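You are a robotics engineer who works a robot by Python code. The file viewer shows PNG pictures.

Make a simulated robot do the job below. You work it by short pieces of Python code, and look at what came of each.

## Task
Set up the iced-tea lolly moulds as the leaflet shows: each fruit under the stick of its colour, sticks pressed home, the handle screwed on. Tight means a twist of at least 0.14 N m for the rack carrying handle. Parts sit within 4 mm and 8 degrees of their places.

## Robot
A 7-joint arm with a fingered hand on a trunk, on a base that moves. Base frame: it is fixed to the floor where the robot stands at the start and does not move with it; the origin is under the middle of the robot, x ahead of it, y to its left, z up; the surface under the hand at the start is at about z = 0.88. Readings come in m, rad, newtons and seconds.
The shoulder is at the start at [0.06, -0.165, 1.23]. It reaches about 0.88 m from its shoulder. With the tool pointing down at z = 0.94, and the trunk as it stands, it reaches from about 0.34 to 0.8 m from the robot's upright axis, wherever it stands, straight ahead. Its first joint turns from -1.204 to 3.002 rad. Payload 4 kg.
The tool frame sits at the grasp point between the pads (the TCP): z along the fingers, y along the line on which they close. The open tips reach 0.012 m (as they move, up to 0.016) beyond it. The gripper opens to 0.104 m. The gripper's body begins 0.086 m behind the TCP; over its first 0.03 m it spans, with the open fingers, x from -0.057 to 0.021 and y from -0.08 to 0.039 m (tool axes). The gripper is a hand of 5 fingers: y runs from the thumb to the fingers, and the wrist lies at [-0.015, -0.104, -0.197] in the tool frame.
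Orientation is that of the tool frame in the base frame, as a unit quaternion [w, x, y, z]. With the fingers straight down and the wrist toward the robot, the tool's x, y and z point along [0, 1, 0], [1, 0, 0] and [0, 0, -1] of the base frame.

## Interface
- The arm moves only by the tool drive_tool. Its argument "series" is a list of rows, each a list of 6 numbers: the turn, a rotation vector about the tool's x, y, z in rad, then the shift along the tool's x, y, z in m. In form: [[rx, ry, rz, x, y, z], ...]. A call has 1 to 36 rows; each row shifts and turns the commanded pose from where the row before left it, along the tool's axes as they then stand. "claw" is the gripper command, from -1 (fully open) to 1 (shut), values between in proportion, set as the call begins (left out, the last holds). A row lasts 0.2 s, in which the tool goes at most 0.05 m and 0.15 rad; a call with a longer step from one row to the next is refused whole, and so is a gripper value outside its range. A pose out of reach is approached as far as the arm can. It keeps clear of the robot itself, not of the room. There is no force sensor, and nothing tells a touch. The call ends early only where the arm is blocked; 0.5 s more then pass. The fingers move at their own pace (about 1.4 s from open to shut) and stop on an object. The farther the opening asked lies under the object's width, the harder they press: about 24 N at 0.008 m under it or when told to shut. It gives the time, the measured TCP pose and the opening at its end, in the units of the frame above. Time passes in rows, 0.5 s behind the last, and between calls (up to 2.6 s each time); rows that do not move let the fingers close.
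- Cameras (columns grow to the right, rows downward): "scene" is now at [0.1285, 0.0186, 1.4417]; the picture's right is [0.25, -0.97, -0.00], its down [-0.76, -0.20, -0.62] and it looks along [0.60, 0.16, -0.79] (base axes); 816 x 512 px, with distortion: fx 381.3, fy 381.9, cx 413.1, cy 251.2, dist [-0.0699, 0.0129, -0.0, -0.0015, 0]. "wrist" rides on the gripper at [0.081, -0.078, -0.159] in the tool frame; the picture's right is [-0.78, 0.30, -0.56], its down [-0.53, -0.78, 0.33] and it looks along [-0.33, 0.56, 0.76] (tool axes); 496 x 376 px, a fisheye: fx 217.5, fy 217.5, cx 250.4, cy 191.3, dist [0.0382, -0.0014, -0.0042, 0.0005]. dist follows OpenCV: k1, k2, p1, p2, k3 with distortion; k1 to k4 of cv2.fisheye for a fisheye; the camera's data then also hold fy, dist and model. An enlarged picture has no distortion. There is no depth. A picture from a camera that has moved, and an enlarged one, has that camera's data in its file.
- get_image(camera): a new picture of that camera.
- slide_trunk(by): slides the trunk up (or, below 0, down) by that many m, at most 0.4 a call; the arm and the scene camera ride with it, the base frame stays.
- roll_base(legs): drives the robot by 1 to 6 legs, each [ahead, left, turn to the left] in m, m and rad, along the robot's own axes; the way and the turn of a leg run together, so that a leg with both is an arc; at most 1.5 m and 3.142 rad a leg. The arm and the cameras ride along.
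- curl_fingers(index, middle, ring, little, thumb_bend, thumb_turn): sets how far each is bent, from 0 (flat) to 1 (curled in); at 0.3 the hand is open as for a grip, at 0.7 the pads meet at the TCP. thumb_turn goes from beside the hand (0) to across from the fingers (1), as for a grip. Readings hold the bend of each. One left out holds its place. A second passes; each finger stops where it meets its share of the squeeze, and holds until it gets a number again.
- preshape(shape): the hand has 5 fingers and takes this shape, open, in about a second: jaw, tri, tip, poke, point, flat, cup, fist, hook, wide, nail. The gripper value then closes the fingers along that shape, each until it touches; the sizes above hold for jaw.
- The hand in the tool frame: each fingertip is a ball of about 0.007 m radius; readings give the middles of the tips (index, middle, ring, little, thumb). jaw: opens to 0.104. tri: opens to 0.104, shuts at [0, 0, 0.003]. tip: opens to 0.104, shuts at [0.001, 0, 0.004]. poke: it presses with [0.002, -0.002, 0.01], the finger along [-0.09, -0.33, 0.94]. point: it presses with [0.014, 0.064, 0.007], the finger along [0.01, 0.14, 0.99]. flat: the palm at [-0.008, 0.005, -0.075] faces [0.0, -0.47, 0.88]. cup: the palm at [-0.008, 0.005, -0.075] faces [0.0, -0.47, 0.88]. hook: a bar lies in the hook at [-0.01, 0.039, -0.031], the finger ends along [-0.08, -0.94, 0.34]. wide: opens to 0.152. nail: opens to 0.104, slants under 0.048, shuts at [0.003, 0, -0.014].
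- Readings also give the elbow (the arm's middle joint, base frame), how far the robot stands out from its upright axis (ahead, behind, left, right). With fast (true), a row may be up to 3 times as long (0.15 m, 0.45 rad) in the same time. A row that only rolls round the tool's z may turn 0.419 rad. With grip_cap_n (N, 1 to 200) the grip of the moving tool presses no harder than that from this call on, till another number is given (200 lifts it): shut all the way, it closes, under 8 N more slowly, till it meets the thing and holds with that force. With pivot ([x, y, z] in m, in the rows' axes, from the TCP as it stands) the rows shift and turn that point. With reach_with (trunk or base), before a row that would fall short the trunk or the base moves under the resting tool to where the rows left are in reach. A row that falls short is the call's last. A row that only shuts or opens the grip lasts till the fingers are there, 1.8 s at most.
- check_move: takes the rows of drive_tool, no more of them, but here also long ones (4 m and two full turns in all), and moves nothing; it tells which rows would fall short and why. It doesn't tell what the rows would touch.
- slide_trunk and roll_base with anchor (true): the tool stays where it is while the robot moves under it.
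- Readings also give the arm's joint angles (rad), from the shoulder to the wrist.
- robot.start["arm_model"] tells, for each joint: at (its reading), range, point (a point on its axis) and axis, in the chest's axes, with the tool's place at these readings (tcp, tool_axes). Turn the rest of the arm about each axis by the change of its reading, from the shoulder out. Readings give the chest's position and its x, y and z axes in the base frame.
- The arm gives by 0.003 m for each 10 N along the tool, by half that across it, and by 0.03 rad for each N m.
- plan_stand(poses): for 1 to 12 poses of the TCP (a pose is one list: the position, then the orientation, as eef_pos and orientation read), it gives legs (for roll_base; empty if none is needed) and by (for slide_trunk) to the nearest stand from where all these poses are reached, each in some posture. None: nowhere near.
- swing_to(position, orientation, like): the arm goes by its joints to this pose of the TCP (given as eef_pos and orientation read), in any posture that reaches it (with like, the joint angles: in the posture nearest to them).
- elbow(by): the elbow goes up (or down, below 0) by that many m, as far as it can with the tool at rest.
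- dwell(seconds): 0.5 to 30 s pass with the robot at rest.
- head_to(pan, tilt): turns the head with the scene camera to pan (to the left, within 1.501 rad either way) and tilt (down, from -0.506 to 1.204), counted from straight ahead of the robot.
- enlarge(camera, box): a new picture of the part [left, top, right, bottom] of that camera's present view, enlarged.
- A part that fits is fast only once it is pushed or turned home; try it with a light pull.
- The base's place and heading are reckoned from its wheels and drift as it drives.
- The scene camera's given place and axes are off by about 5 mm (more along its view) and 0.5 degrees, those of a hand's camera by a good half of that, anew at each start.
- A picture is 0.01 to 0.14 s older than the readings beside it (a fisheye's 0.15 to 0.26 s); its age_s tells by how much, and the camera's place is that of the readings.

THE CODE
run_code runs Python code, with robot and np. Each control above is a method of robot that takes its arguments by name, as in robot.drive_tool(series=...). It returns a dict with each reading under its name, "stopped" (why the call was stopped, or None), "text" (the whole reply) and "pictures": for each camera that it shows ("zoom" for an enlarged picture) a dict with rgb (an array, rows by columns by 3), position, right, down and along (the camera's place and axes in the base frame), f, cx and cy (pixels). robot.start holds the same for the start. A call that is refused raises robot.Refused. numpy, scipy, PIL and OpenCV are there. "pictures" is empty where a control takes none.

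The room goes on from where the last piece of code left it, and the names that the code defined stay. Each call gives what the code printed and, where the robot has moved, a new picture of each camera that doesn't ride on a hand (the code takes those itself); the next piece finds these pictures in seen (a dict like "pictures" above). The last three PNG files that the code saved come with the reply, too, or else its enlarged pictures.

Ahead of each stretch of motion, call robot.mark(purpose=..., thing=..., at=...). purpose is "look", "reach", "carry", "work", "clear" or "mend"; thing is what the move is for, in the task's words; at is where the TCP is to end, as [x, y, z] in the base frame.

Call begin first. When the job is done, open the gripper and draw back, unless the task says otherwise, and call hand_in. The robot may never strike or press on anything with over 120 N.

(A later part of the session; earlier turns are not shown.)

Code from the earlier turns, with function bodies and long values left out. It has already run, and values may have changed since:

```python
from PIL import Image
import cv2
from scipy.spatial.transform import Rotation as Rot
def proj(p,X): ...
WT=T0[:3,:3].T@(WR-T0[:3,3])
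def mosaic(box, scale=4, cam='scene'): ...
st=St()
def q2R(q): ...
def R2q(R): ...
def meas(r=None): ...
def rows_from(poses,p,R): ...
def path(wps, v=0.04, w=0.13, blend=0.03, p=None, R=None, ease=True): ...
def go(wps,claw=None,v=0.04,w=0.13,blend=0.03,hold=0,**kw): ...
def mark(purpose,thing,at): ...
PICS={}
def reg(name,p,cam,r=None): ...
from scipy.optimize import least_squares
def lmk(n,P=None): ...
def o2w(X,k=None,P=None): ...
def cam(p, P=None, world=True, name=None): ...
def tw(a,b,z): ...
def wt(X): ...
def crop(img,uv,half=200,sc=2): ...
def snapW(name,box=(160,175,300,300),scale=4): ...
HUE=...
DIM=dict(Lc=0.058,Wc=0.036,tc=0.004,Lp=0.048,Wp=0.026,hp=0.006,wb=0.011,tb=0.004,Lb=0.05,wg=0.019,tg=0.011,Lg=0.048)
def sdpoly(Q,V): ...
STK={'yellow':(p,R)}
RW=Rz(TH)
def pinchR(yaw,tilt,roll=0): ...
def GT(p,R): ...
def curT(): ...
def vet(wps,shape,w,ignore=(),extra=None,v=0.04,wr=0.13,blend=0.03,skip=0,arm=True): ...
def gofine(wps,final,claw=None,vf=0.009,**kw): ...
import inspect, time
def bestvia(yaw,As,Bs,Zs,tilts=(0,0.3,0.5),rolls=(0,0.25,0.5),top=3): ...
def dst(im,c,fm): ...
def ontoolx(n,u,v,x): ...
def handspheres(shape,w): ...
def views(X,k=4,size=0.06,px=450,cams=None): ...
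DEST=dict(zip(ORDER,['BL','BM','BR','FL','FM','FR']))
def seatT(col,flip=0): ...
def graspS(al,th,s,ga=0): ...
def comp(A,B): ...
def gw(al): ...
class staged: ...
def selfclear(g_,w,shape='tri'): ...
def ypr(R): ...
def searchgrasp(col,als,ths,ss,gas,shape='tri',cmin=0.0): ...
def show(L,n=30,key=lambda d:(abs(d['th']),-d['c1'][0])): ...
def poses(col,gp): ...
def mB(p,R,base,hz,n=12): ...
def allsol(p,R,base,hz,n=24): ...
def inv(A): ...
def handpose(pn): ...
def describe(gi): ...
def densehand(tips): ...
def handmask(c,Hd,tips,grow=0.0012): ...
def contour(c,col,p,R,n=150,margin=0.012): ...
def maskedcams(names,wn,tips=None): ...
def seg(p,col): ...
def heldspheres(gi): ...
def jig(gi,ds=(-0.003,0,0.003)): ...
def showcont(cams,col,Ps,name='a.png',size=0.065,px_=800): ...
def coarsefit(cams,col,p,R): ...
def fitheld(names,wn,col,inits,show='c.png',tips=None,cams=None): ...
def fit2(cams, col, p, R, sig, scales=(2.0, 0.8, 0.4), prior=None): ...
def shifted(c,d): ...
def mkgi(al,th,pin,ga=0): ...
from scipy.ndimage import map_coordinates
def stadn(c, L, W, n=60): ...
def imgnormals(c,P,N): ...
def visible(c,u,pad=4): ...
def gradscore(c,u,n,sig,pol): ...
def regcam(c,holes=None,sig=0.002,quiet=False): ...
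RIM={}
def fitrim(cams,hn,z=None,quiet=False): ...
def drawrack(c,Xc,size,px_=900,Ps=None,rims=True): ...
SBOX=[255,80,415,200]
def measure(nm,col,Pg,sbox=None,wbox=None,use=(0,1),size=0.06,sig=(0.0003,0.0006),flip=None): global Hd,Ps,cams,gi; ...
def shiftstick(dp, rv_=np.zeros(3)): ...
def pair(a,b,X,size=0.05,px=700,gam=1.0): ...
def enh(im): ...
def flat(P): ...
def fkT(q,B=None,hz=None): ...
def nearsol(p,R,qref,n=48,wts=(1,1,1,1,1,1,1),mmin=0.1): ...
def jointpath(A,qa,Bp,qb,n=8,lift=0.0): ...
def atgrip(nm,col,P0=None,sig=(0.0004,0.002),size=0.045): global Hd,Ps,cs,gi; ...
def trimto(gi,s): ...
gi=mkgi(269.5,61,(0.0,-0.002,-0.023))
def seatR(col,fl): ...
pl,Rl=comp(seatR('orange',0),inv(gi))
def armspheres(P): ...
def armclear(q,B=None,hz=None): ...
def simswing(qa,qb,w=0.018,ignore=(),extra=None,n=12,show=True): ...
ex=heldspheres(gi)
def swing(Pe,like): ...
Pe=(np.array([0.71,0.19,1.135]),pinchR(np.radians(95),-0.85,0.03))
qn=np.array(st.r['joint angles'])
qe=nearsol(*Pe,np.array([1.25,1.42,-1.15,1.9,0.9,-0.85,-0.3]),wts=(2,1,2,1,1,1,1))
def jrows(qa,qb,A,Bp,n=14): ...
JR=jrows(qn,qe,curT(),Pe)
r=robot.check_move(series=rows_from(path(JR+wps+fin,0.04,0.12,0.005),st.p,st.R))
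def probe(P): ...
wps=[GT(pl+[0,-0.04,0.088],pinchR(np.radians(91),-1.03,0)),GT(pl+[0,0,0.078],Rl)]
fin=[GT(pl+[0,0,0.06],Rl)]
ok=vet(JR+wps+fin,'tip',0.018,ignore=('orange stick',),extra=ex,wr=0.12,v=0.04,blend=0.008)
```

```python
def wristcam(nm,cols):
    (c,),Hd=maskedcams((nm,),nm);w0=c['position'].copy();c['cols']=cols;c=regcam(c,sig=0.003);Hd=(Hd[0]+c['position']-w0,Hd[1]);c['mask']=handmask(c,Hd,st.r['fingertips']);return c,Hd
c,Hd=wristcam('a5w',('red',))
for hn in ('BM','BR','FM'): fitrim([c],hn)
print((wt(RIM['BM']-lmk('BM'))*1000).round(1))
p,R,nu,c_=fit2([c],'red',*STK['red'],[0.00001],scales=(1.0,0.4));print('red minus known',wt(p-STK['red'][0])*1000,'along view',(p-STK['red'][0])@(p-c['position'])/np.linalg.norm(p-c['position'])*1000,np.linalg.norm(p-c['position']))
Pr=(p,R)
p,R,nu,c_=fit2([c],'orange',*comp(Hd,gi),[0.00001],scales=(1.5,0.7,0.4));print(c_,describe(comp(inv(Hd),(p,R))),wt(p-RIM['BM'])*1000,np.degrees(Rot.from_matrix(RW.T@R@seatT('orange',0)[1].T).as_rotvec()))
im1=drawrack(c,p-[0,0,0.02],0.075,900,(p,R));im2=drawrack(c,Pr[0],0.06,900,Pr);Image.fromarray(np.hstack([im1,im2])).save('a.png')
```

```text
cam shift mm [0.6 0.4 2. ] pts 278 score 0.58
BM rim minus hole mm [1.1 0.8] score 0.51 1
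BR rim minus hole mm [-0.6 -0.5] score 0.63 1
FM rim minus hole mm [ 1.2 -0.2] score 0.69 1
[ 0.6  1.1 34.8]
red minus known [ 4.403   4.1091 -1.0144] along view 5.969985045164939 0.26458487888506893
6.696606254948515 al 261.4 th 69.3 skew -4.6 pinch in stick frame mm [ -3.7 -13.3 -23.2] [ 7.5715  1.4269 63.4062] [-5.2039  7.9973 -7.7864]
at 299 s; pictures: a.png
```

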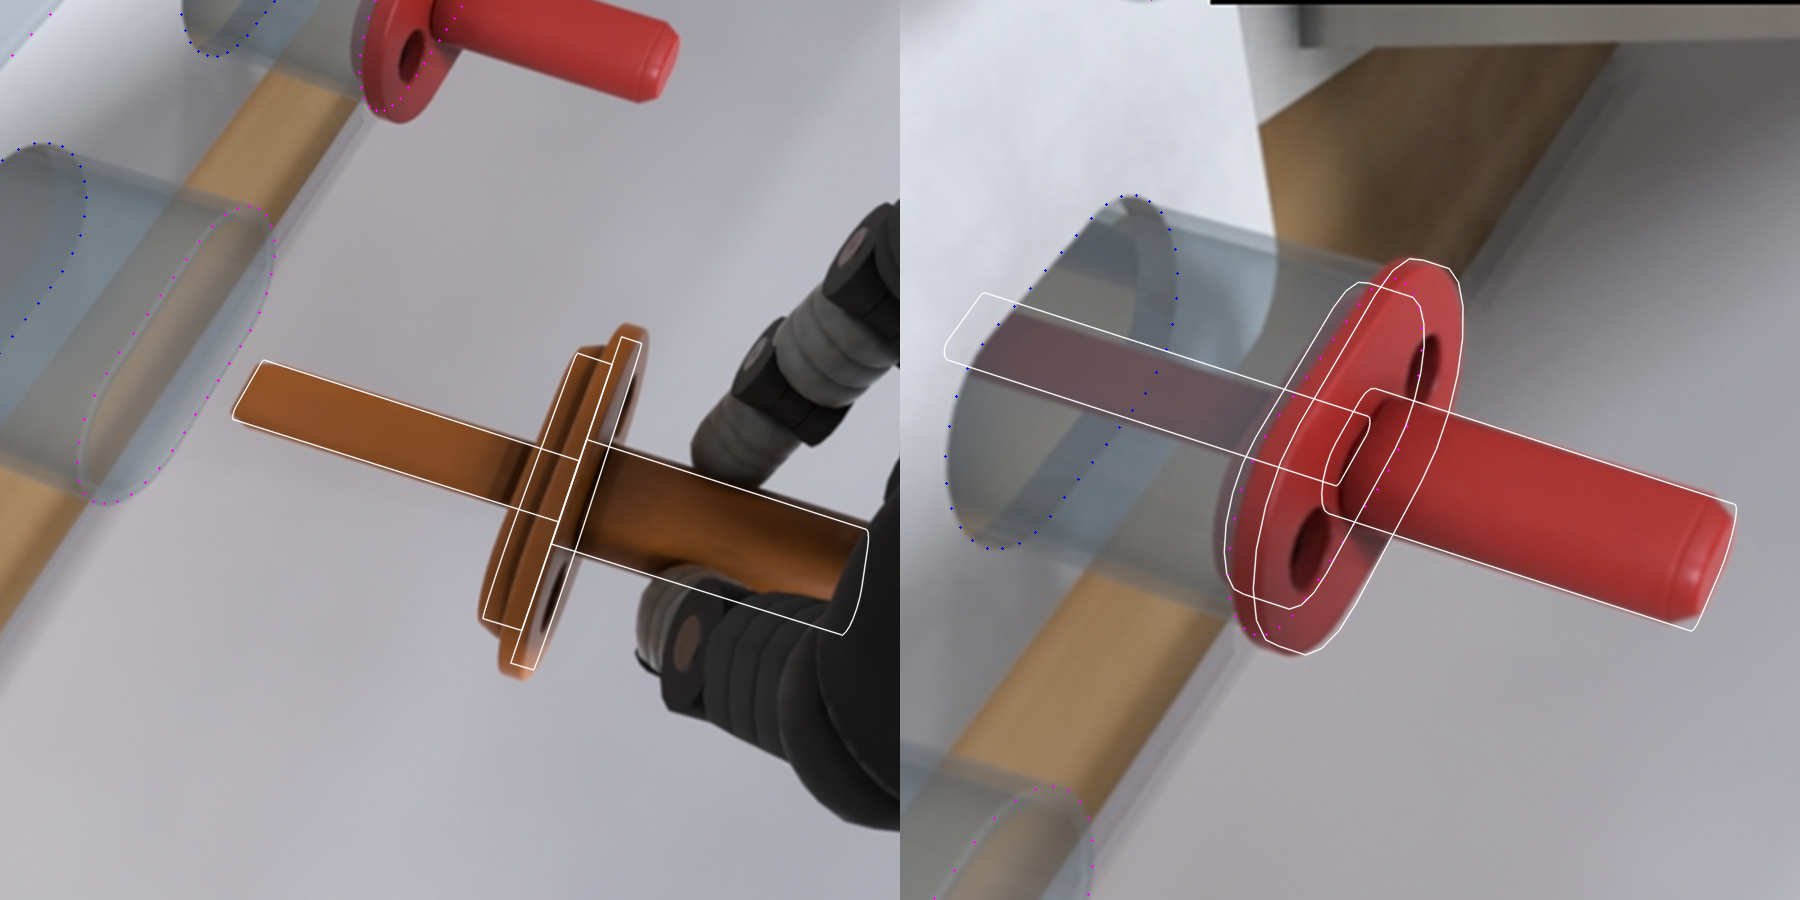

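```python
def stickpts(D,n=14):
    an=np.linspace(-np.pi/2,np.pi/2,n);out=[]
    def ring(L,W,z): a=np.c_[(L-W)/2+W/2*np.cos(an),W/2*np.sin(an)];P=np.vstack([a,-a]);return np.c_[P,np.full(len(P),z)]
    e=0.0005
    out.append(np.vstack([ring(D['Lc']-2*e,D['Wc']-2*e,-D['tc']),ring(D['Lc'],D['Wc'],-D['tc']+e),ring(D['Lc'],D['Wc'],-e),ring(D['Lc']-2*e,D['Wc']-2*e,0)]))
    out.append(np.vstack([ring(D['Lp'],D['Wp'],0),ring(D['Lp'],D['Wp'],D['hp']-0.001),ring(D['Lp']-0.0014,D['Wp']-0.0014,D['hp'])]))
    out.append(np.vstack([ring(D['wb'],D['tb'],0),ring(D['wb'],D['tb'],D['Lb']-0.003),ring(D['wb']-0.003,D['tb']-0.001,D['Lb'])]))
    out.append(np.vstack([ring(D['wg'],D['tg'],0),ring(D['wg'],D['tg'],-D['Lg']+0.003),ring(D['wg']-0.004,D['tg']-0.003,-D['Lg'])]))
    return out
def silpts(c,p,R,D,step=5):
    parts=stickpts(D);U=[proj(c,P@R.T+p) for P in parts];Hs=[cv2.convexHull(u.astype(np.float32),returnPoints=False)[:,0] for u in U];out=[]
    for k,(u,h) in enumerate(zip(U,Hs)):
        ctr=u[h].mean(0)
        for i,j in zip(h,np.roll(h,-1)):
            L_=np.linalg.norm(u[j]-u[i]);n=np.array([u[j][1]-u[i][1],u[i][0]-u[j][0]])/max(L_,1e-9);n*=np.sign(n@(u[i]-ctr));m=max(1,int(round(L_/step)))
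            if L_<1.0: continue
            for t in (np.arange(m)+0.5)/m: out.append((k,i,j,t,*(u[i]*(1-t)+u[j]*t),*n))
    A=np.array(out);keep=np.ones(len(A),bool)
    for k,(u,h) in enumerate(zip(U,Hs)): keep&=(A[:,0]==k)|(sdpoly(A[:,4:6],u[h])>2.5)
    A=A[keep];h_,w_=c['rgb'].shape[:2];ui=A[:,4:6].astype(int);k=(ui[:,0]>12)&(ui[:,1]>12)&(ui[:,0]<w_-12)&(ui[:,1]<h_-12);A=A[k];ui=ui[k]
    if 'mask' in c: A=A[c['mask'][ui[:,1],ui[:,0]]==0]
    return A
def findedges(c,A,col,rng):
    if '_lin' not in c: c['_lin']=cv2.GaussianBlur(np.asarray(c['rgb']).astype(np.float32),(0,0),0.8)
    im=c['_lin'];ts=np.arange(-rng-3,rng+3.01,0.5);Q=A[:,None,4:6]+ts[None,:,None]*A[:,None,6:8]
    V=np.stack([map_coordinates(im[...,k],[Q[...,1],Q[...,0]],order=1,mode='nearest') for k in range(3)],-1)
    hue=np.array(cv2.cvtColor(np.float32([[[HUE[col][0]%360,1,1]]]),cv2.COLOR_HSV2RGB)[0,0]);ax=hue-hue.mean();ax/=np.linalg.norm(ax)
    ch=(V@ax)/(V.mean(-1)+25);G_=np.linalg.norm(V[:,4:]-V[:,:-4],axis=-1);drop=np.maximum(ch[:,:-10]-ch[:,10:],0)
    sc=G_[:,3:-3]*np.minimum(drop,0.3);j=sc.argmax(1);n=np.arange(len(j));j2=np.clip(j+3,2,G_.shape[1]-3)
    w=np.stack([G_[n,j2+k]**2 for k in range(-2,3)],1);off=ts[j2+2]+0.5*(w@np.arange(-2,3))/np.maximum(w.sum(1),1e-9)
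    ok=(drop[n,j]>0.08)&(G_[n,j2]>7)&(j>0)&(j<sc.shape[1]-1)
    return A[ok],A[ok,4:6]+off[ok,None]*A[ok,6:8]
def modelpts(A,D):
    parts=stickpts(D);X=np.zeros((len(A),3))
    for k,P in enumerate(parts):
        m=A[:,0]==k;X[m]=P[A[m,1].astype(int)]*(1-A[m,3:4])+P[A[m,2].astype(int)]*A[m,3:4]
    return X
DM=dict(DIM)
def refine(groups,dims=(),rngs=(1.6,0.8,0.6),prior=None,D=None):
    # groups: list of dict(cams,col,P,sig); returns updated groups and sizes
    D=dict(D or DM)
    for g__ in groups: g__.setdefault('nu',np.zeros((len(g__['cams']),3)))
    for rg in rngs:
        obs=[]
        for g__ in groups:
            p,R=g__['P'];o=[]
            for c,v in zip(g__['cams'],g__['nu']):
                px=c['f']/((p-c['position'])@c['along'])/1000;o.append((*findedges(c,silpts(c,p+v,R,D),g__['col'],max(2,rg*px)),px))
            obs.append(o)
        sizes=[6+3*len(g__['cams']) for g__ in groups];offs_=np.r_[0,np.cumsum(sizes)]
        def f(x,raw=False):
            Dd=dict(D);Dd.update({k:D[k]+v for k,v in zip(dims,x[offs_[-1]:])});out=[];rw=[]
            for g__,o,a in zip(groups,obs,offs_):
                p,R=g__['P'];p=p+x[a:a+3];R=R@Rot.from_rotvec(x[a+3:a+6]).as_matrix();nu=g__['nu']+x[a+6:a+6+3*len(o)].reshape(-1,3)
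                for c,(A,E,px),v,s in zip(g__['cams'],o,nu,g__['sig']):
                    r=((proj(c,modelpts(A,Dd)@R.T+p+v)-E)*A[:,6:8]).sum(1)/px if len(A) else np.zeros(0);rw.append(r);sc=0.12+0.15*rg*(rg>1)
                    out+=[np.sign(r)*np.sqrt(np.log1p((r/sc)**2))*0.7,v/s]
                if prior: out.append(prior(p,R,nu))
            return rw if raw else np.concatenate(out+[x[offs_[-1]:]/0.002])
        xs=np.concatenate([np.r_[[1e-3]*3,[.02]*3,[1e-3]*(s-6)] for s in sizes]+[[1e-3]*len(dims)])
        o_=least_squares(f,np.zeros(len(xs)),x_scale=xs,max_nfev=25);x=o_.x;rw=f(x,True)
        for g__,a,s,o in zip(groups,offs_,sizes,obs):
            p,R=g__['P'];g__['P']=(p+x[a:a+3],R@Rot.from_rotvec(x[a+3:a+6]).as_matrix());g__['nu']=g__['nu']+x[a+6:a+s].reshape(-1,3);g__['obs']=o
        D.update({k:D[k]+v for k,v in zip(dims,x[offs_[-1]:])})
    return groups,D,[(len(r),round(float(np.median(np.abs(r))),2)) for r in rw if len(r)]
def showg(g__,D=None,px_=800,size=0.062):
    ims=[];p,R=g__['P']
    for c,v,(A,E,px) in zip(g__['cams'],g__['nu'],g__['obs']):
        half=int(size*px*1000);im,fm=crop(c['rgb'],proj(c,p)[0],half,px_/2/half)
        for u in [proj(c,P@R.T+p+v) for P in stickpts(D or DM)]: cv2.polylines(im,[np.round(fm(cv2.convexHull(u.astype(np.float32))[:,0])*8).astype(np.int32)],True,(255,255,255),1,cv2.LINE_AA,3)
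        for q in fm(E): cv2.circle(im,(int(round(q[0])),int(round(q[1]))),1,(0,255,255),-1)
        ims.append(cv2.resize(im,(px_,px_)))
    return np.hstack(ims)
t0=time.time()
cs3,Hd3=maskedcams(('a3','a3w'),'a3w',[[0.0015,0.0128,0.0049]]*4+[[0,-0.0152,0.004]])
cs2,Hd2=maskedcams(('a1','a1w'),'a1w',[[0.0,0.023,0.0049]]*4+[[0,-0.024,0.004]])
GS=[dict(cams=cs3,col='orange',P=comp(Hd3,mkgi(269.2,60.8,(0.0015,-0.003,-0.0229))),sig=(0.0002,0.002)),dict(cams=cs2,col='orange',P=STK['orange'],sig=(0.0002,0.002)),
    dict(cams=[cam('a2r'),c],col='red',P=STK['red'],sig=(0.0002,0.001))]
GS,Dn,info=refine(GS,rngs=(2.5,1.5));GS,Dn,info=refine(GS,dims=('Lc','Wc','tc','hp','Lp','wb','Lb','wg','Lg'),rngs=(1.0,0.7));print(time.time()-t0,info,{k:round(v*1000,2) for k,v in Dn.items()})
for g__ in GS: print((g__['nu']*1000).round(1).tolist())
Image.fromarray(np.vstack([showg(g__,Dn,600) for g__ in GS])).save('a.png')
```

```text
21.40320086479187 [(148, 0.05), (205, 0.04), (169, 0.07), (225, 0.04), (127, 0.02), (147, 0.06)] {'Lc': np.float64(56.06), 'Wc': np.float64(33.94), 'tc': np.float64(3.84), 'Lp': np.float64(45.96), 'Wp': 24.0, 'hp': np.float64(5.09), 'wb': np.float64(11.01), 'tb': 3.0, 'Lb': np.float64(51.88), 'wg': np.float64(18.02), 'tg': 11.0, 'Lg': np.float64(48.81)}
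[[0.0, 0.0, 0.0], [-0.0, -0.6, -0.1]]
[[0.0, 0.0, -0.0], [-0.5, -0.7, 1.0]]
[[-0.0, -0.0, -0.0], [0.1, 0.1, 0.2]]
at 299 s; pictures: a.png
```

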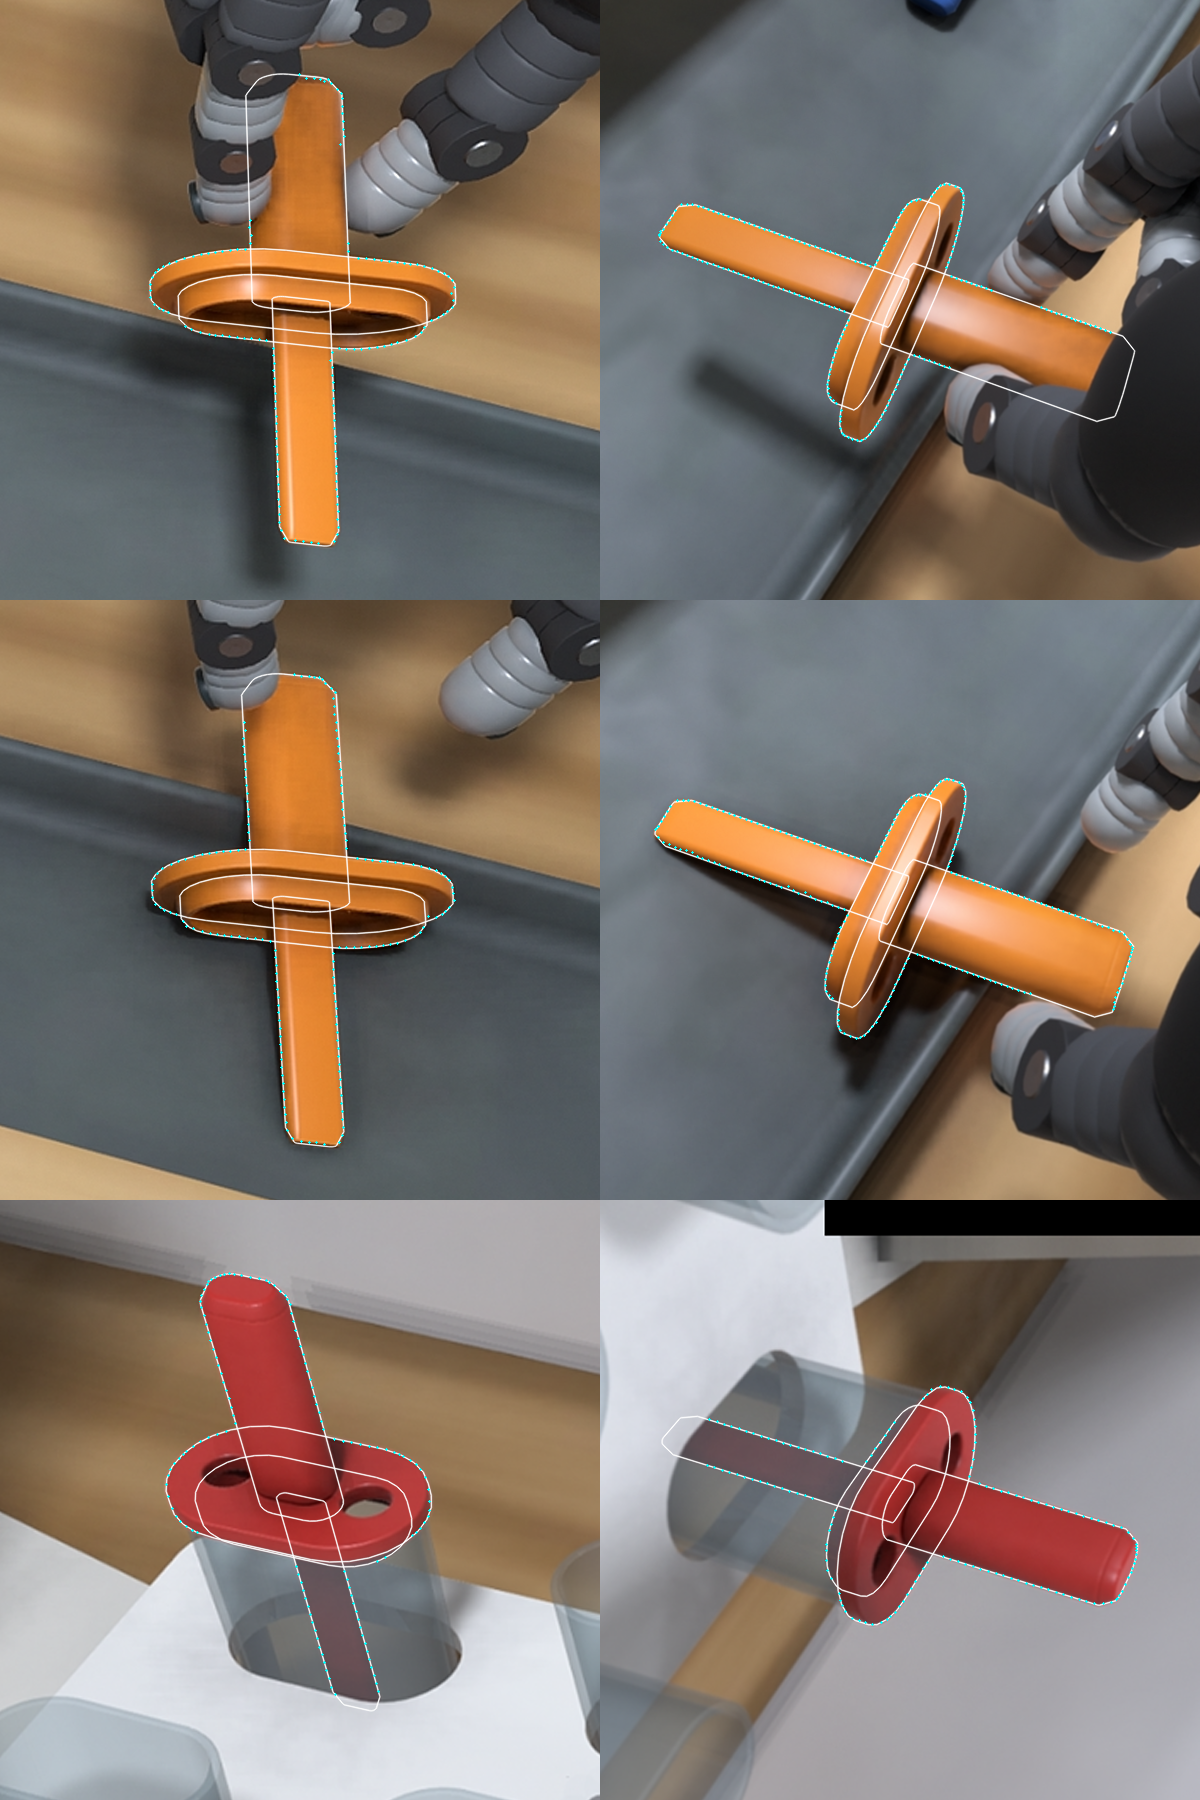

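```python
DM.update(Lc=0.056,Wc=0.034,tc=0.0039,hp=0.0051,Lb=0.0519,Lg=0.0489,Lp=0.046,wb=0.011,wg=0.018)
Pr=GS[2]['P'];STK['red']=Pr;print('red',wt(Pr[0]-lmk('BL'))*1000,Pr[0][2])
g1,_,info=refine([dict(cams=[c],col='red',P=Pr,sig=(1e-5,))],rngs=(1.0,0.7));print('red one view minus two views',wt(g1[0]['P'][0]-Pr[0])*1000,info)
gi3=comp(inv(Hd3),(GS[0]['P'][0]+GS[0]['nu'][1],GS[0]['P'][1]));print('at pick',describe(gi3))
g1,_,info=refine([dict(cams=[c],col='orange',P=comp(Hd,gi3),sig=(1e-5,))],rngs=(3.5,2,1.0,0.7));Ps=g1[0]['P'];gi=comp(inv(Hd),Ps)
print(info,describe(gi),wt(Ps[0]-RIM['BM'])*1000,np.degrees(Rot.from_matrix(RW.T@Ps[1]@seatT('orange',0)[1].T).as_rotvec()))
Image.fromarray(showg(g1[0],px_=900)).save('a.png')
```

```text
red [ 0.4862  1.1974 35.2336] 0.9776385327773814
red one view minus two views [ 0.4771  0.3599 -0.0318] [(147, 0.05)]
at pick al 268.9 th 60.1 skew 1.0 pinch in stick frame mm [  2.4  -0.7 -23.4]
[(178, 0.06)] al 270.6 th 62.0 skew -2.1 pinch in stick frame mm [  2.3  -2.5 -23.9] [-0.4157 -1.6119 64.482 ] [-2.0489  1.0464  1.0408]
at 299 s; pictures: a.png
```

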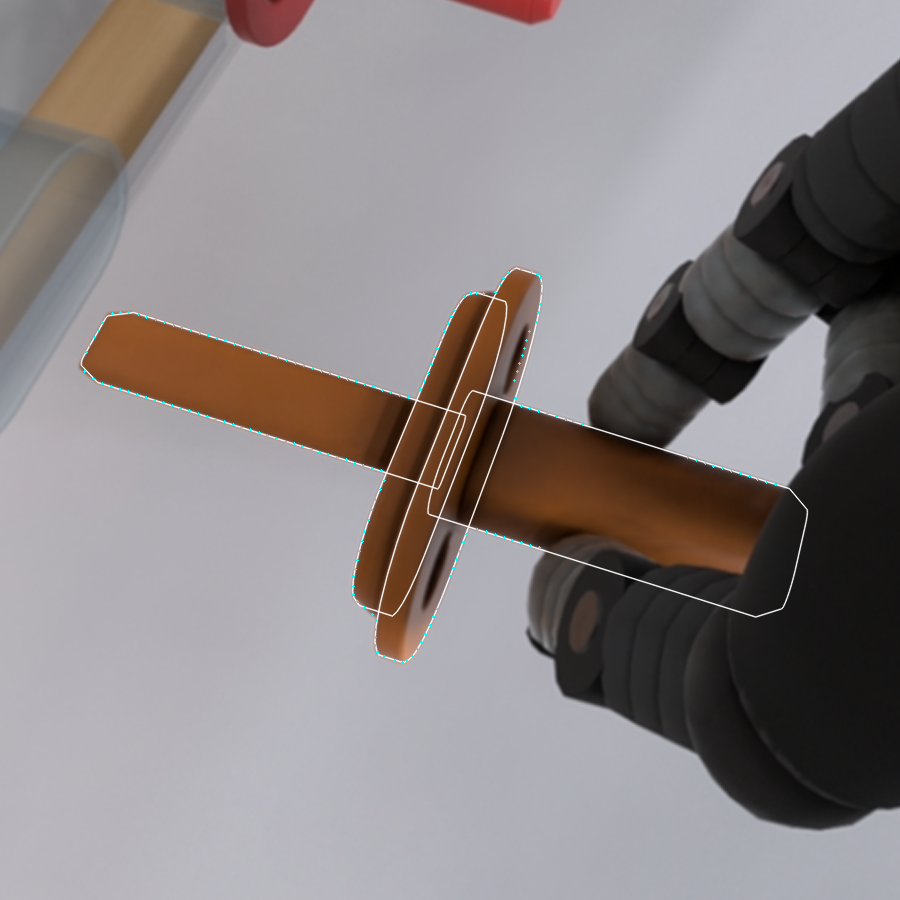

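```python
WB2=(60,110,330,330)
def measureW(nm,col,box=None,rngs=(2.5,1.2,0.7),P0=None,size=0.06):
    global c,Hd,gi,Ps
    snapW(nm,box or WB2,3.5);c,Hd=wristcam(nm,tuple(k for k in ('red','yellow','green','purple') if k!=col))
    P0=P0 or comp(Hd,gi);m=np.zeros(c['rgb'].shape[:2],'uint8')
    g1,_,info=refine([dict(cams=[c],col=col,P=P0,sig=(1e-5,))],rngs=rngs);Ps=g1[0]['P'];gi=comp(inv(Hd),Ps)
    Rs=min((seatT(col,f)[1] for f in (0,1)),key=lambda S_:Rot.from_matrix(RW.T@Ps[1]@S_.T).magnitude())
    d=wt(Ps[0]-RIM[DEST[col]]);rv_=Rot.from_matrix(RW.T@Ps[1]@Rs.T).as_rotvec()
    print(info,'stick minus rim mm',(d*1000).round(1),'rot deg',np.degrees(rv_).round(1),'|',describe(gi));print('hand true-cmd',((wt(Hd[0])-curT()[0])*1000).round(1),'tips',np.array(st.r['fingertips'])[[0,4]].tolist(),'elbow',wt(o2w(st.r['elbow'])).round(3))
    Image.fromarray(np.hstack([showg(g1[0],px_=800,size=size),drawrack(c,Ps[0]-[0,0,0.015],0.1,800)])).save('a.png');return d,rv_
RIM['BM']=RIM['BM']+tw(0.0002,-0.0001,0)
d=wt(Ps[0]-RIM['BM']);rv_=Rot.from_matrix(RW.T@Ps[1]@seatT('orange',0)[1].T).as_rotvec()
gofine([shiftstick(np.r_[-d[:2],0.025-d[2]],-rv_)],[shiftstick(np.r_[-d[:2],0.008-d[2]],-rv_)],v=0.02,w=0.03,vf=0.007)
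d,rv_=measureW('a6w','orange')
```

```text
t 301.8 pos [0.6581 0.4912 1.0073] err mm [-1.4 -1.2  1.6] rot [-0.004 -0.003  0.003] w 0.0085 q [0.763, 0.62, -0.737, 1.463, -0.04, -0.901, -0.216]  
cam shift mm [ 1.2 -0.8  0.5] pts 301 score 0.46
[(152, 0.04)] stick minus rim mm [-2.  -1.7  5.7] rot deg [-0.9  1.8 -3. ] | al 267.2 th 63.8 skew -2.6 pinch in stick frame mm [  2.  -2. -24.]
hand true-cmd [-1.2 -0.   3.2] tips [[0.002, 0.0098, 0.0056], [0.0002, -0.0165, 0.0032]] elbow [ 0.485 -0.01   1.074]
at 302 s; pictures: scene, a.png
```

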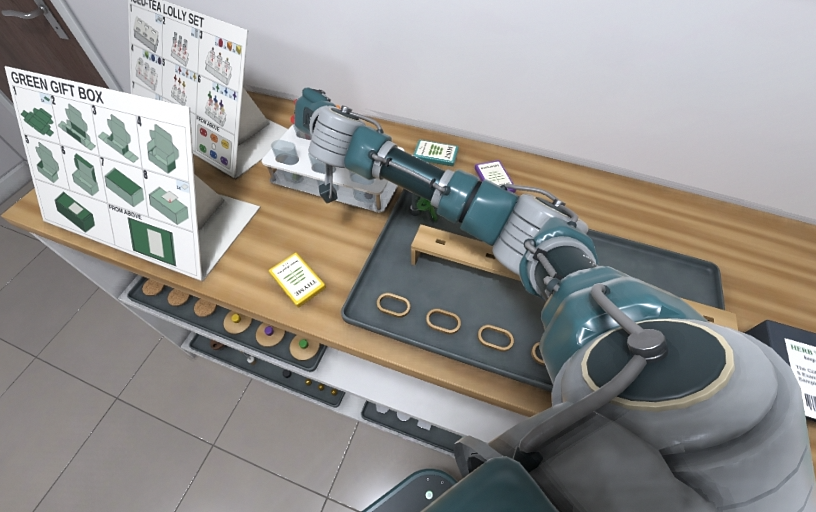

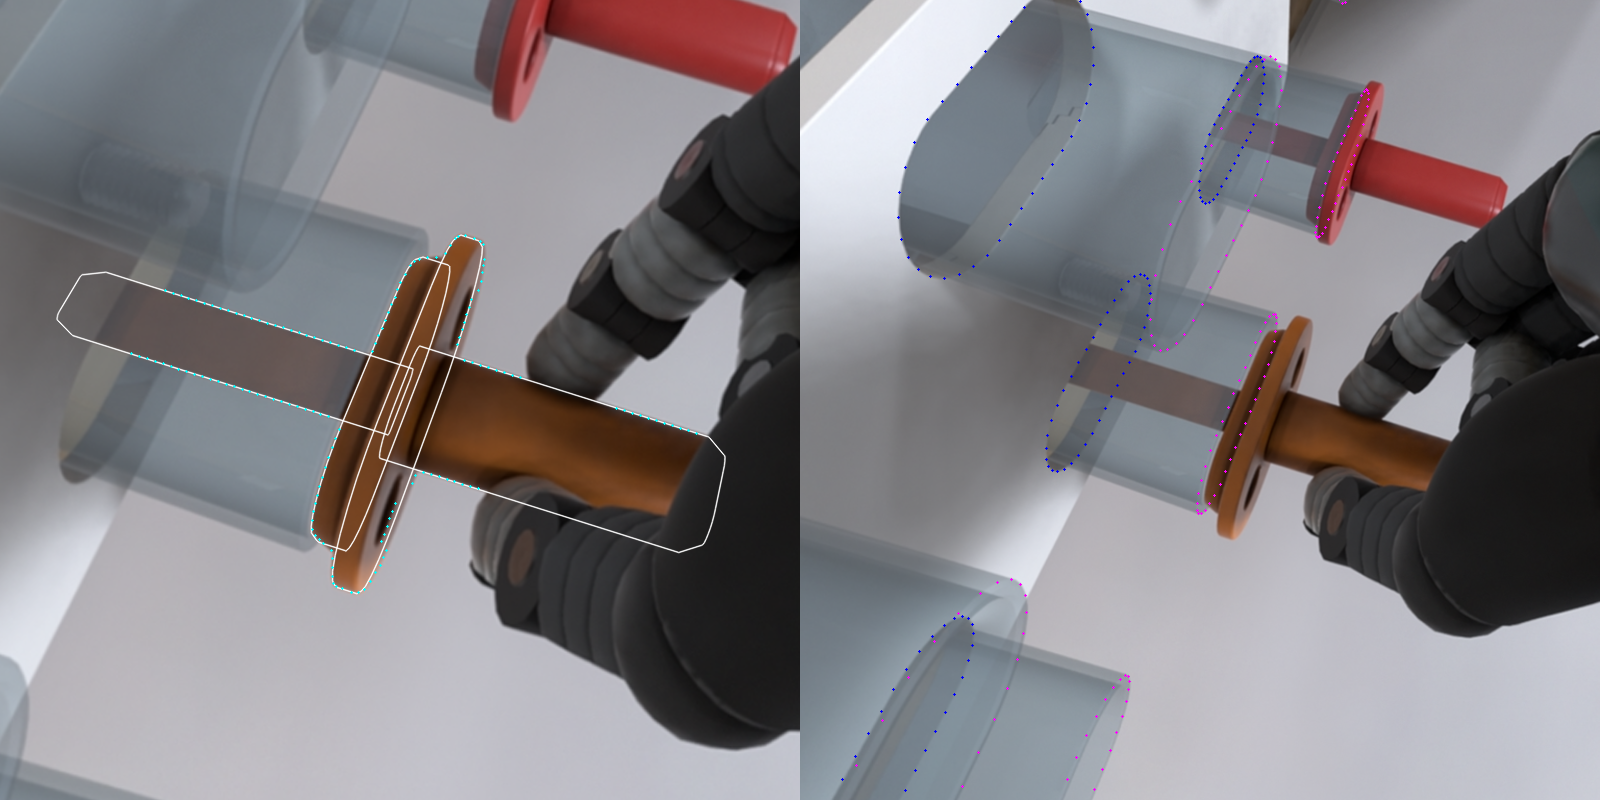

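```python
go([shiftstick(np.r_[-d[:2]*0.9,0.0015],-rv_*0.6)],v=0.002,w=0.02,blend=0.001)
d,rv_=measureW('a7w','orange')
```

```text
t 302.7 pos [0.6602 0.4927 1.0086] err mm [-0.3 -1.   1.4] rot [ 0.001  0.    -0.003] w 0.0085 q [0.754, 0.63, -0.735, 1.463, -0.049, -0.859, -0.215]  
cam shift mm [ 0.8 -1.5 -1.1] pts 293 score 0.45
[(157, 0.04)] stick minus rim mm [ 0.8 -1.6  6.8] rot deg [ 0.   0.8 -1.7] | al 267.2 th 63.8 skew -2.6 pinch in stick frame mm [  2.   -2.1 -24.1]
hand true-cmd [-0.2 -1.6  2.8] tips [[0.002, 0.0098, 0.0056], [0.0002, -0.0165, 0.0032]] elbow [ 0.488 -0.013  1.073]
at 303 s; pictures: scene, a.png
```

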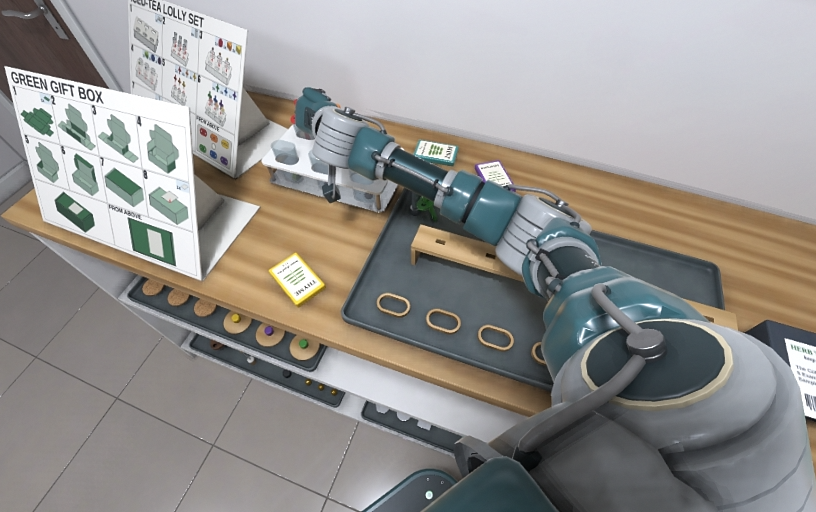

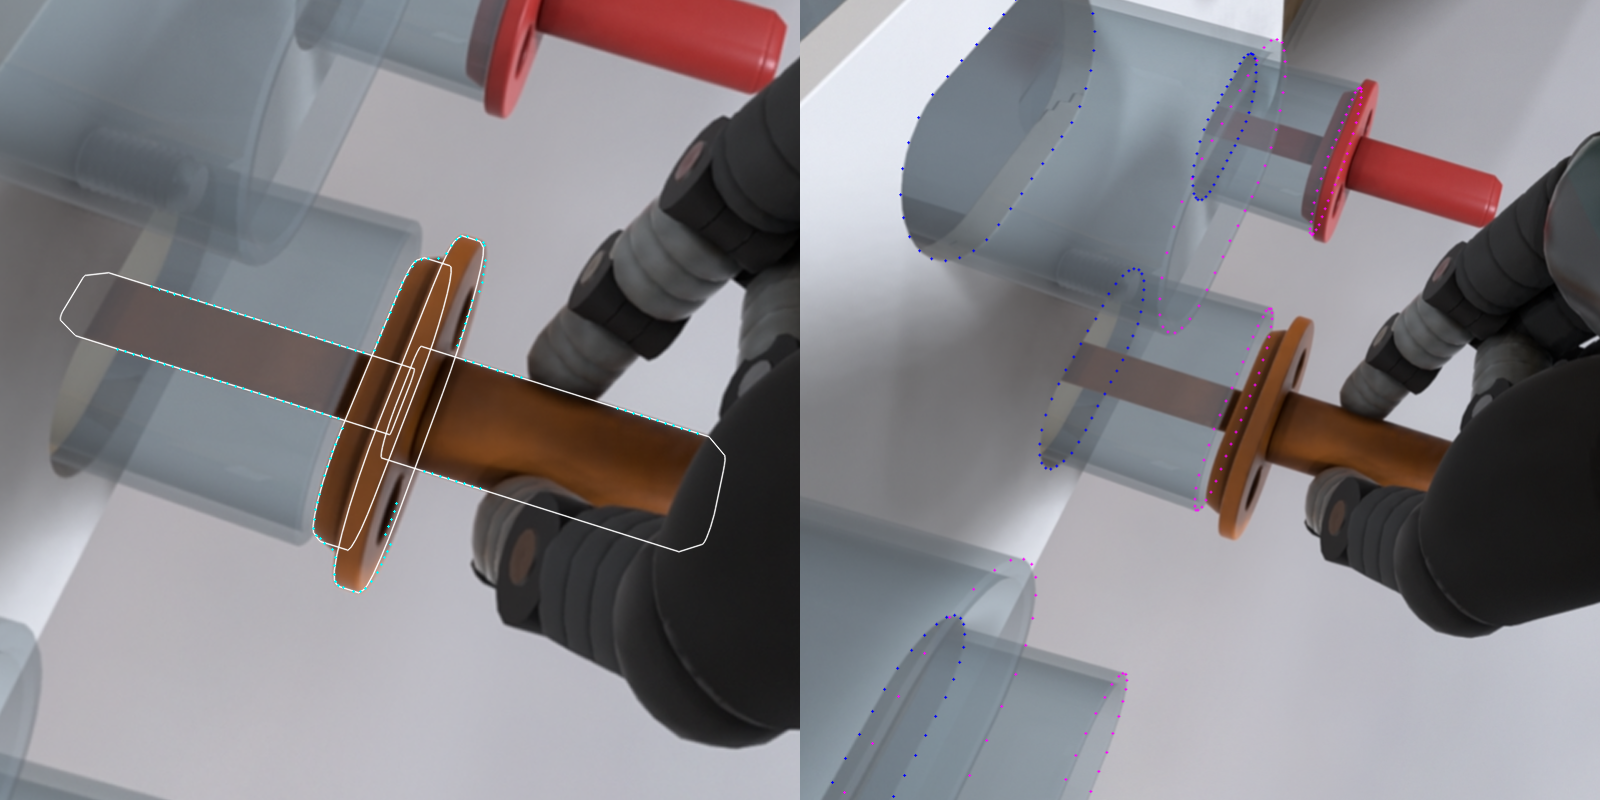

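```python
mark('work','orange stick',shiftstick(np.r_[0,0,-d[2]])[0])
go([shiftstick(np.r_[-0.0005,0.0018,0],-rv_*0.5),shiftstick(np.r_[-0.0005,0.0018,-0.0042],-rv_*0.5)],v=0.0015,w=0.02,blend=0.0005)
d,rv_=measureW('a8w','orange')
```

```text
t 304.1 pos [0.6589 0.4924 1.0066] err mm [-0.7 -2.9  3.7] rot [ 0.006  0.002 -0.001] w 0.0086 q [0.744, 0.635, -0.737, 1.464, -0.054, -0.834, -0.213]  
cam shift mm [ 0.5 -0.  -0.9] pts 299 score 0.44
[(138, 0.05)] stick minus rim mm [-2.6  1.   4.8] rot deg [ 1.   2.6 -2. ] | al 265.7 th 66.0 skew -1.7 pinch in stick frame mm [  2.1  -1.8 -23.2]
hand true-cmd [-1.8 -1.   4.3] tips [[0.002, 0.0098, 0.0056], [0.0002, -0.0165, 0.0032]] elbow [ 0.49  -0.016  1.07 ]
at 304 s; pictures: scene, a.png
```

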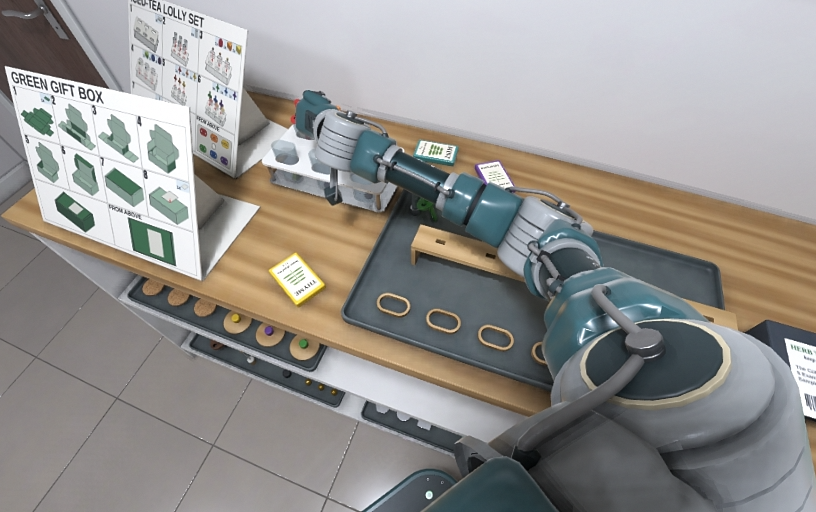

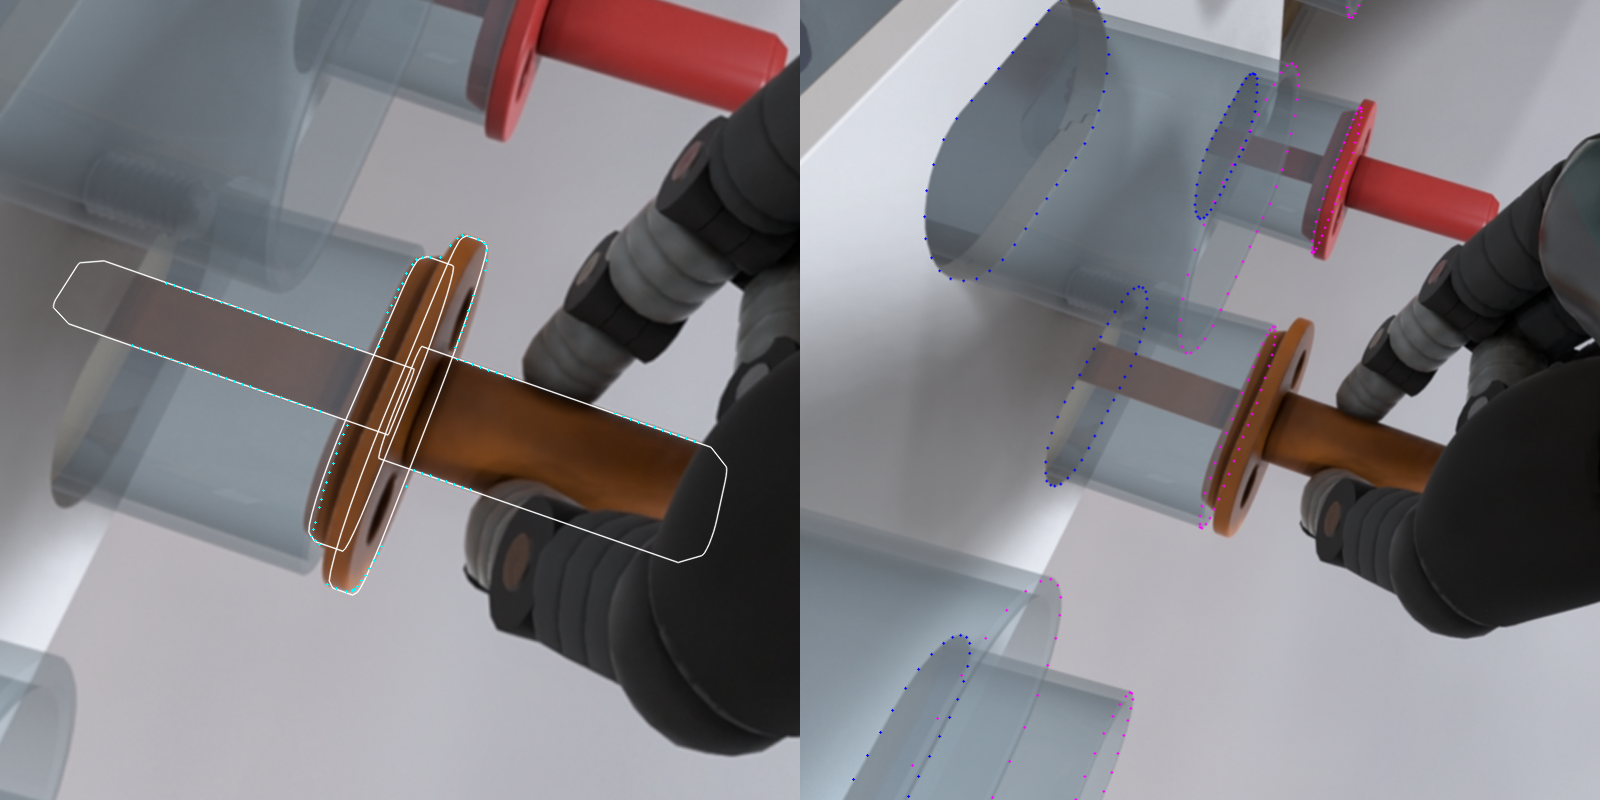

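```python
gi=mkgi(267.2,63.8,(0.002,-0.002,-0.024),0);gi_keep=gi
p0,R0=curT()
go([GT(p0+[0.0002,-0.0007,0.0008],R0),GT(p0+[0.0003,-0.0016,0.0],R0),GT(p0+[0.0003,-0.0016,-0.002],R0)],v=0.0012,blend=0.0003)
d,rv_=measureW('a9w','orange',P0=(Ps[0]-[0,0,0.002],Ps[1]))
```

```text
t 305.7 pos [0.6601 0.4914 1.0037] err mm [ 0.  -2.4  2.8] rot [ 0.006  0.002 -0.001] w 0.0089 q [0.738, 0.637, -0.735, 1.463, -0.058, -0.829, -0.211]  
cam shift mm [1.  0.4 0.1] pts 302 score 0.46
[(148, 0.04)] stick minus rim mm [-0.7 -0.2  1.5] rot deg [ 0.   1.3 -0.3] | al 267.6 th 64.7 skew -2.7 pinch in stick frame mm [  1.6  -2.2 -23.8]
hand true-cmd [-1.3 -0.9  3.4] tips [[0.0009, 0.0094, 0.0053], [0.0002, -0.0165, 0.0032]] elbow [ 0.486 -0.017  1.068]
at 306 s; pictures: scene, a.png
```

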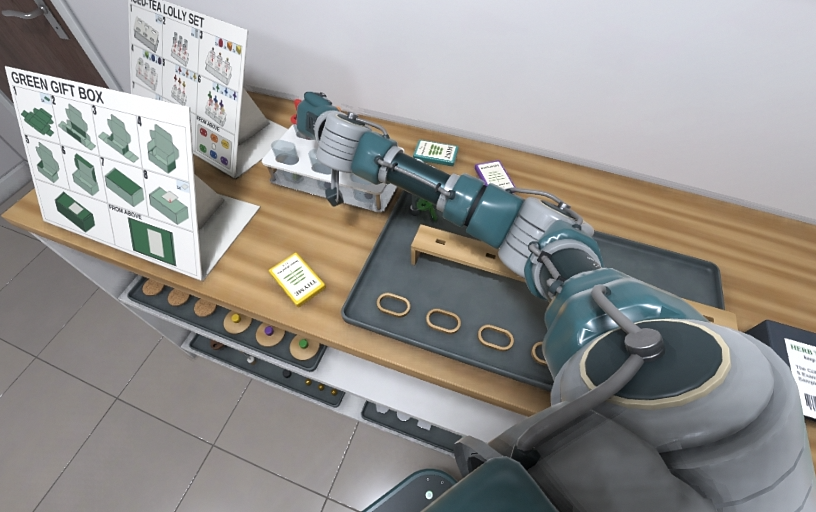

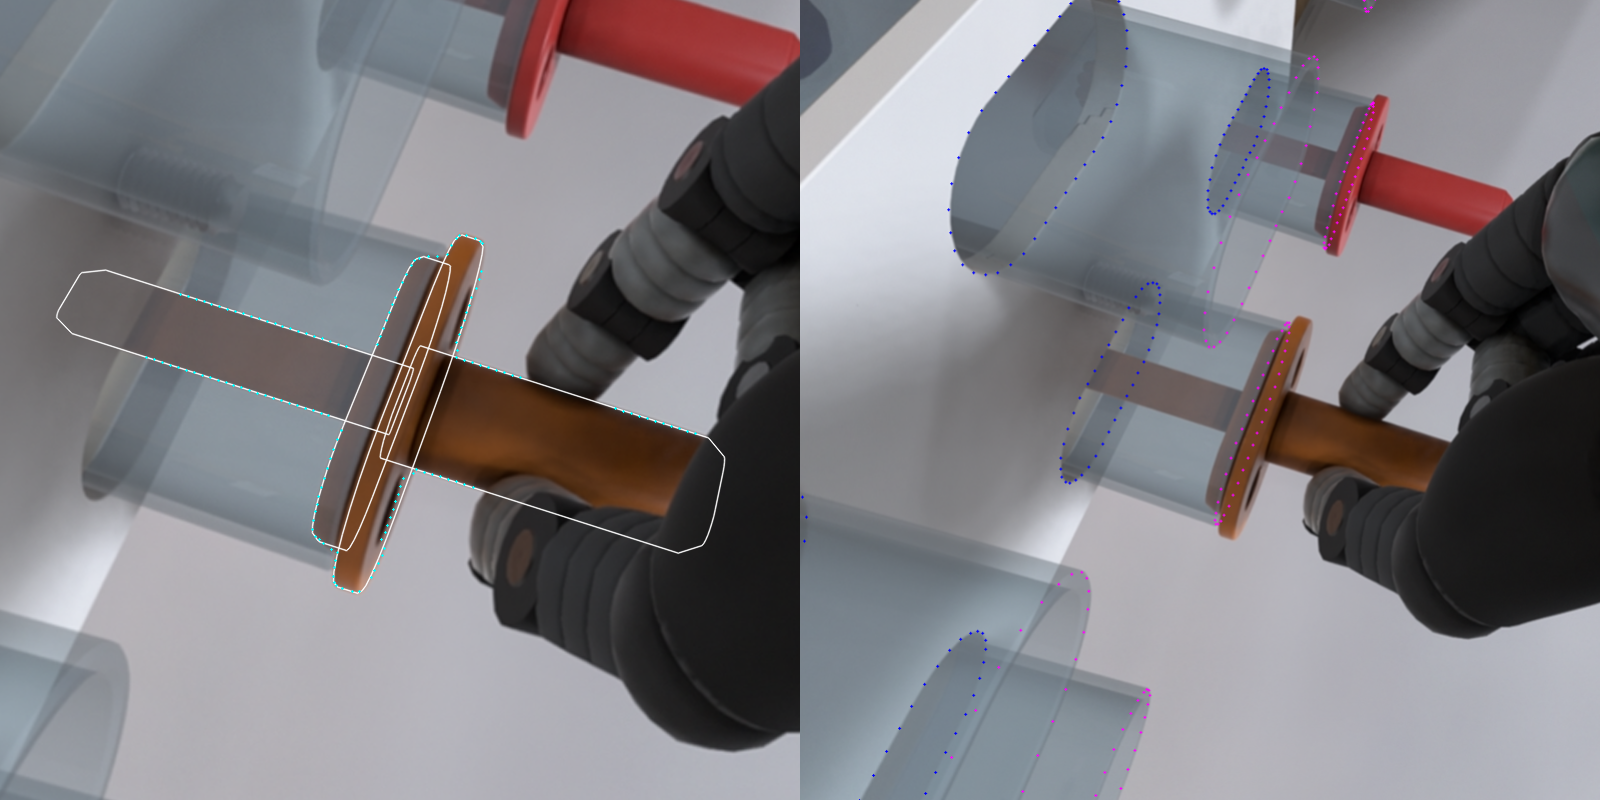

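```python
p0,R0=curT();pin=p0.copy()
go([GT(p0+[0.0003,0,-0.0075],R0)],v=0.002,hold=1)
d,rv_=measureW('a10w','orange',P0=(Ps[0]-[0,0,0.001],Ps[1]))
```

```text
t 306.9 pos [0.6591 0.4911 1.0002] err mm [-1.3 -2.7  6.8] rot [ 0.006 -0.001 -0.001] w 0.0086 q [0.731, 0.632, -0.733, 1.452, -0.072, -0.815, -0.204]  
cam shift mm [1.2 1.3 0.5] pts 307 score 0.45
[(142, 0.04)] stick minus rim mm [ 1.7 -0.2  0.2] rot deg [-0.1  1.3  2. ] | al 269.8 th 65.0 skew -3.0 pinch in stick frame mm [  1.1  -4.  -21.9]
hand true-cmd [-1.  -1.4  7.9] tips [[0.0009, 0.0094, 0.0053], [-0.0007, -0.0158, 0.0032]] elbow [ 0.488 -0.018  1.069]
at 307 s; pictures: scene, a.png
```

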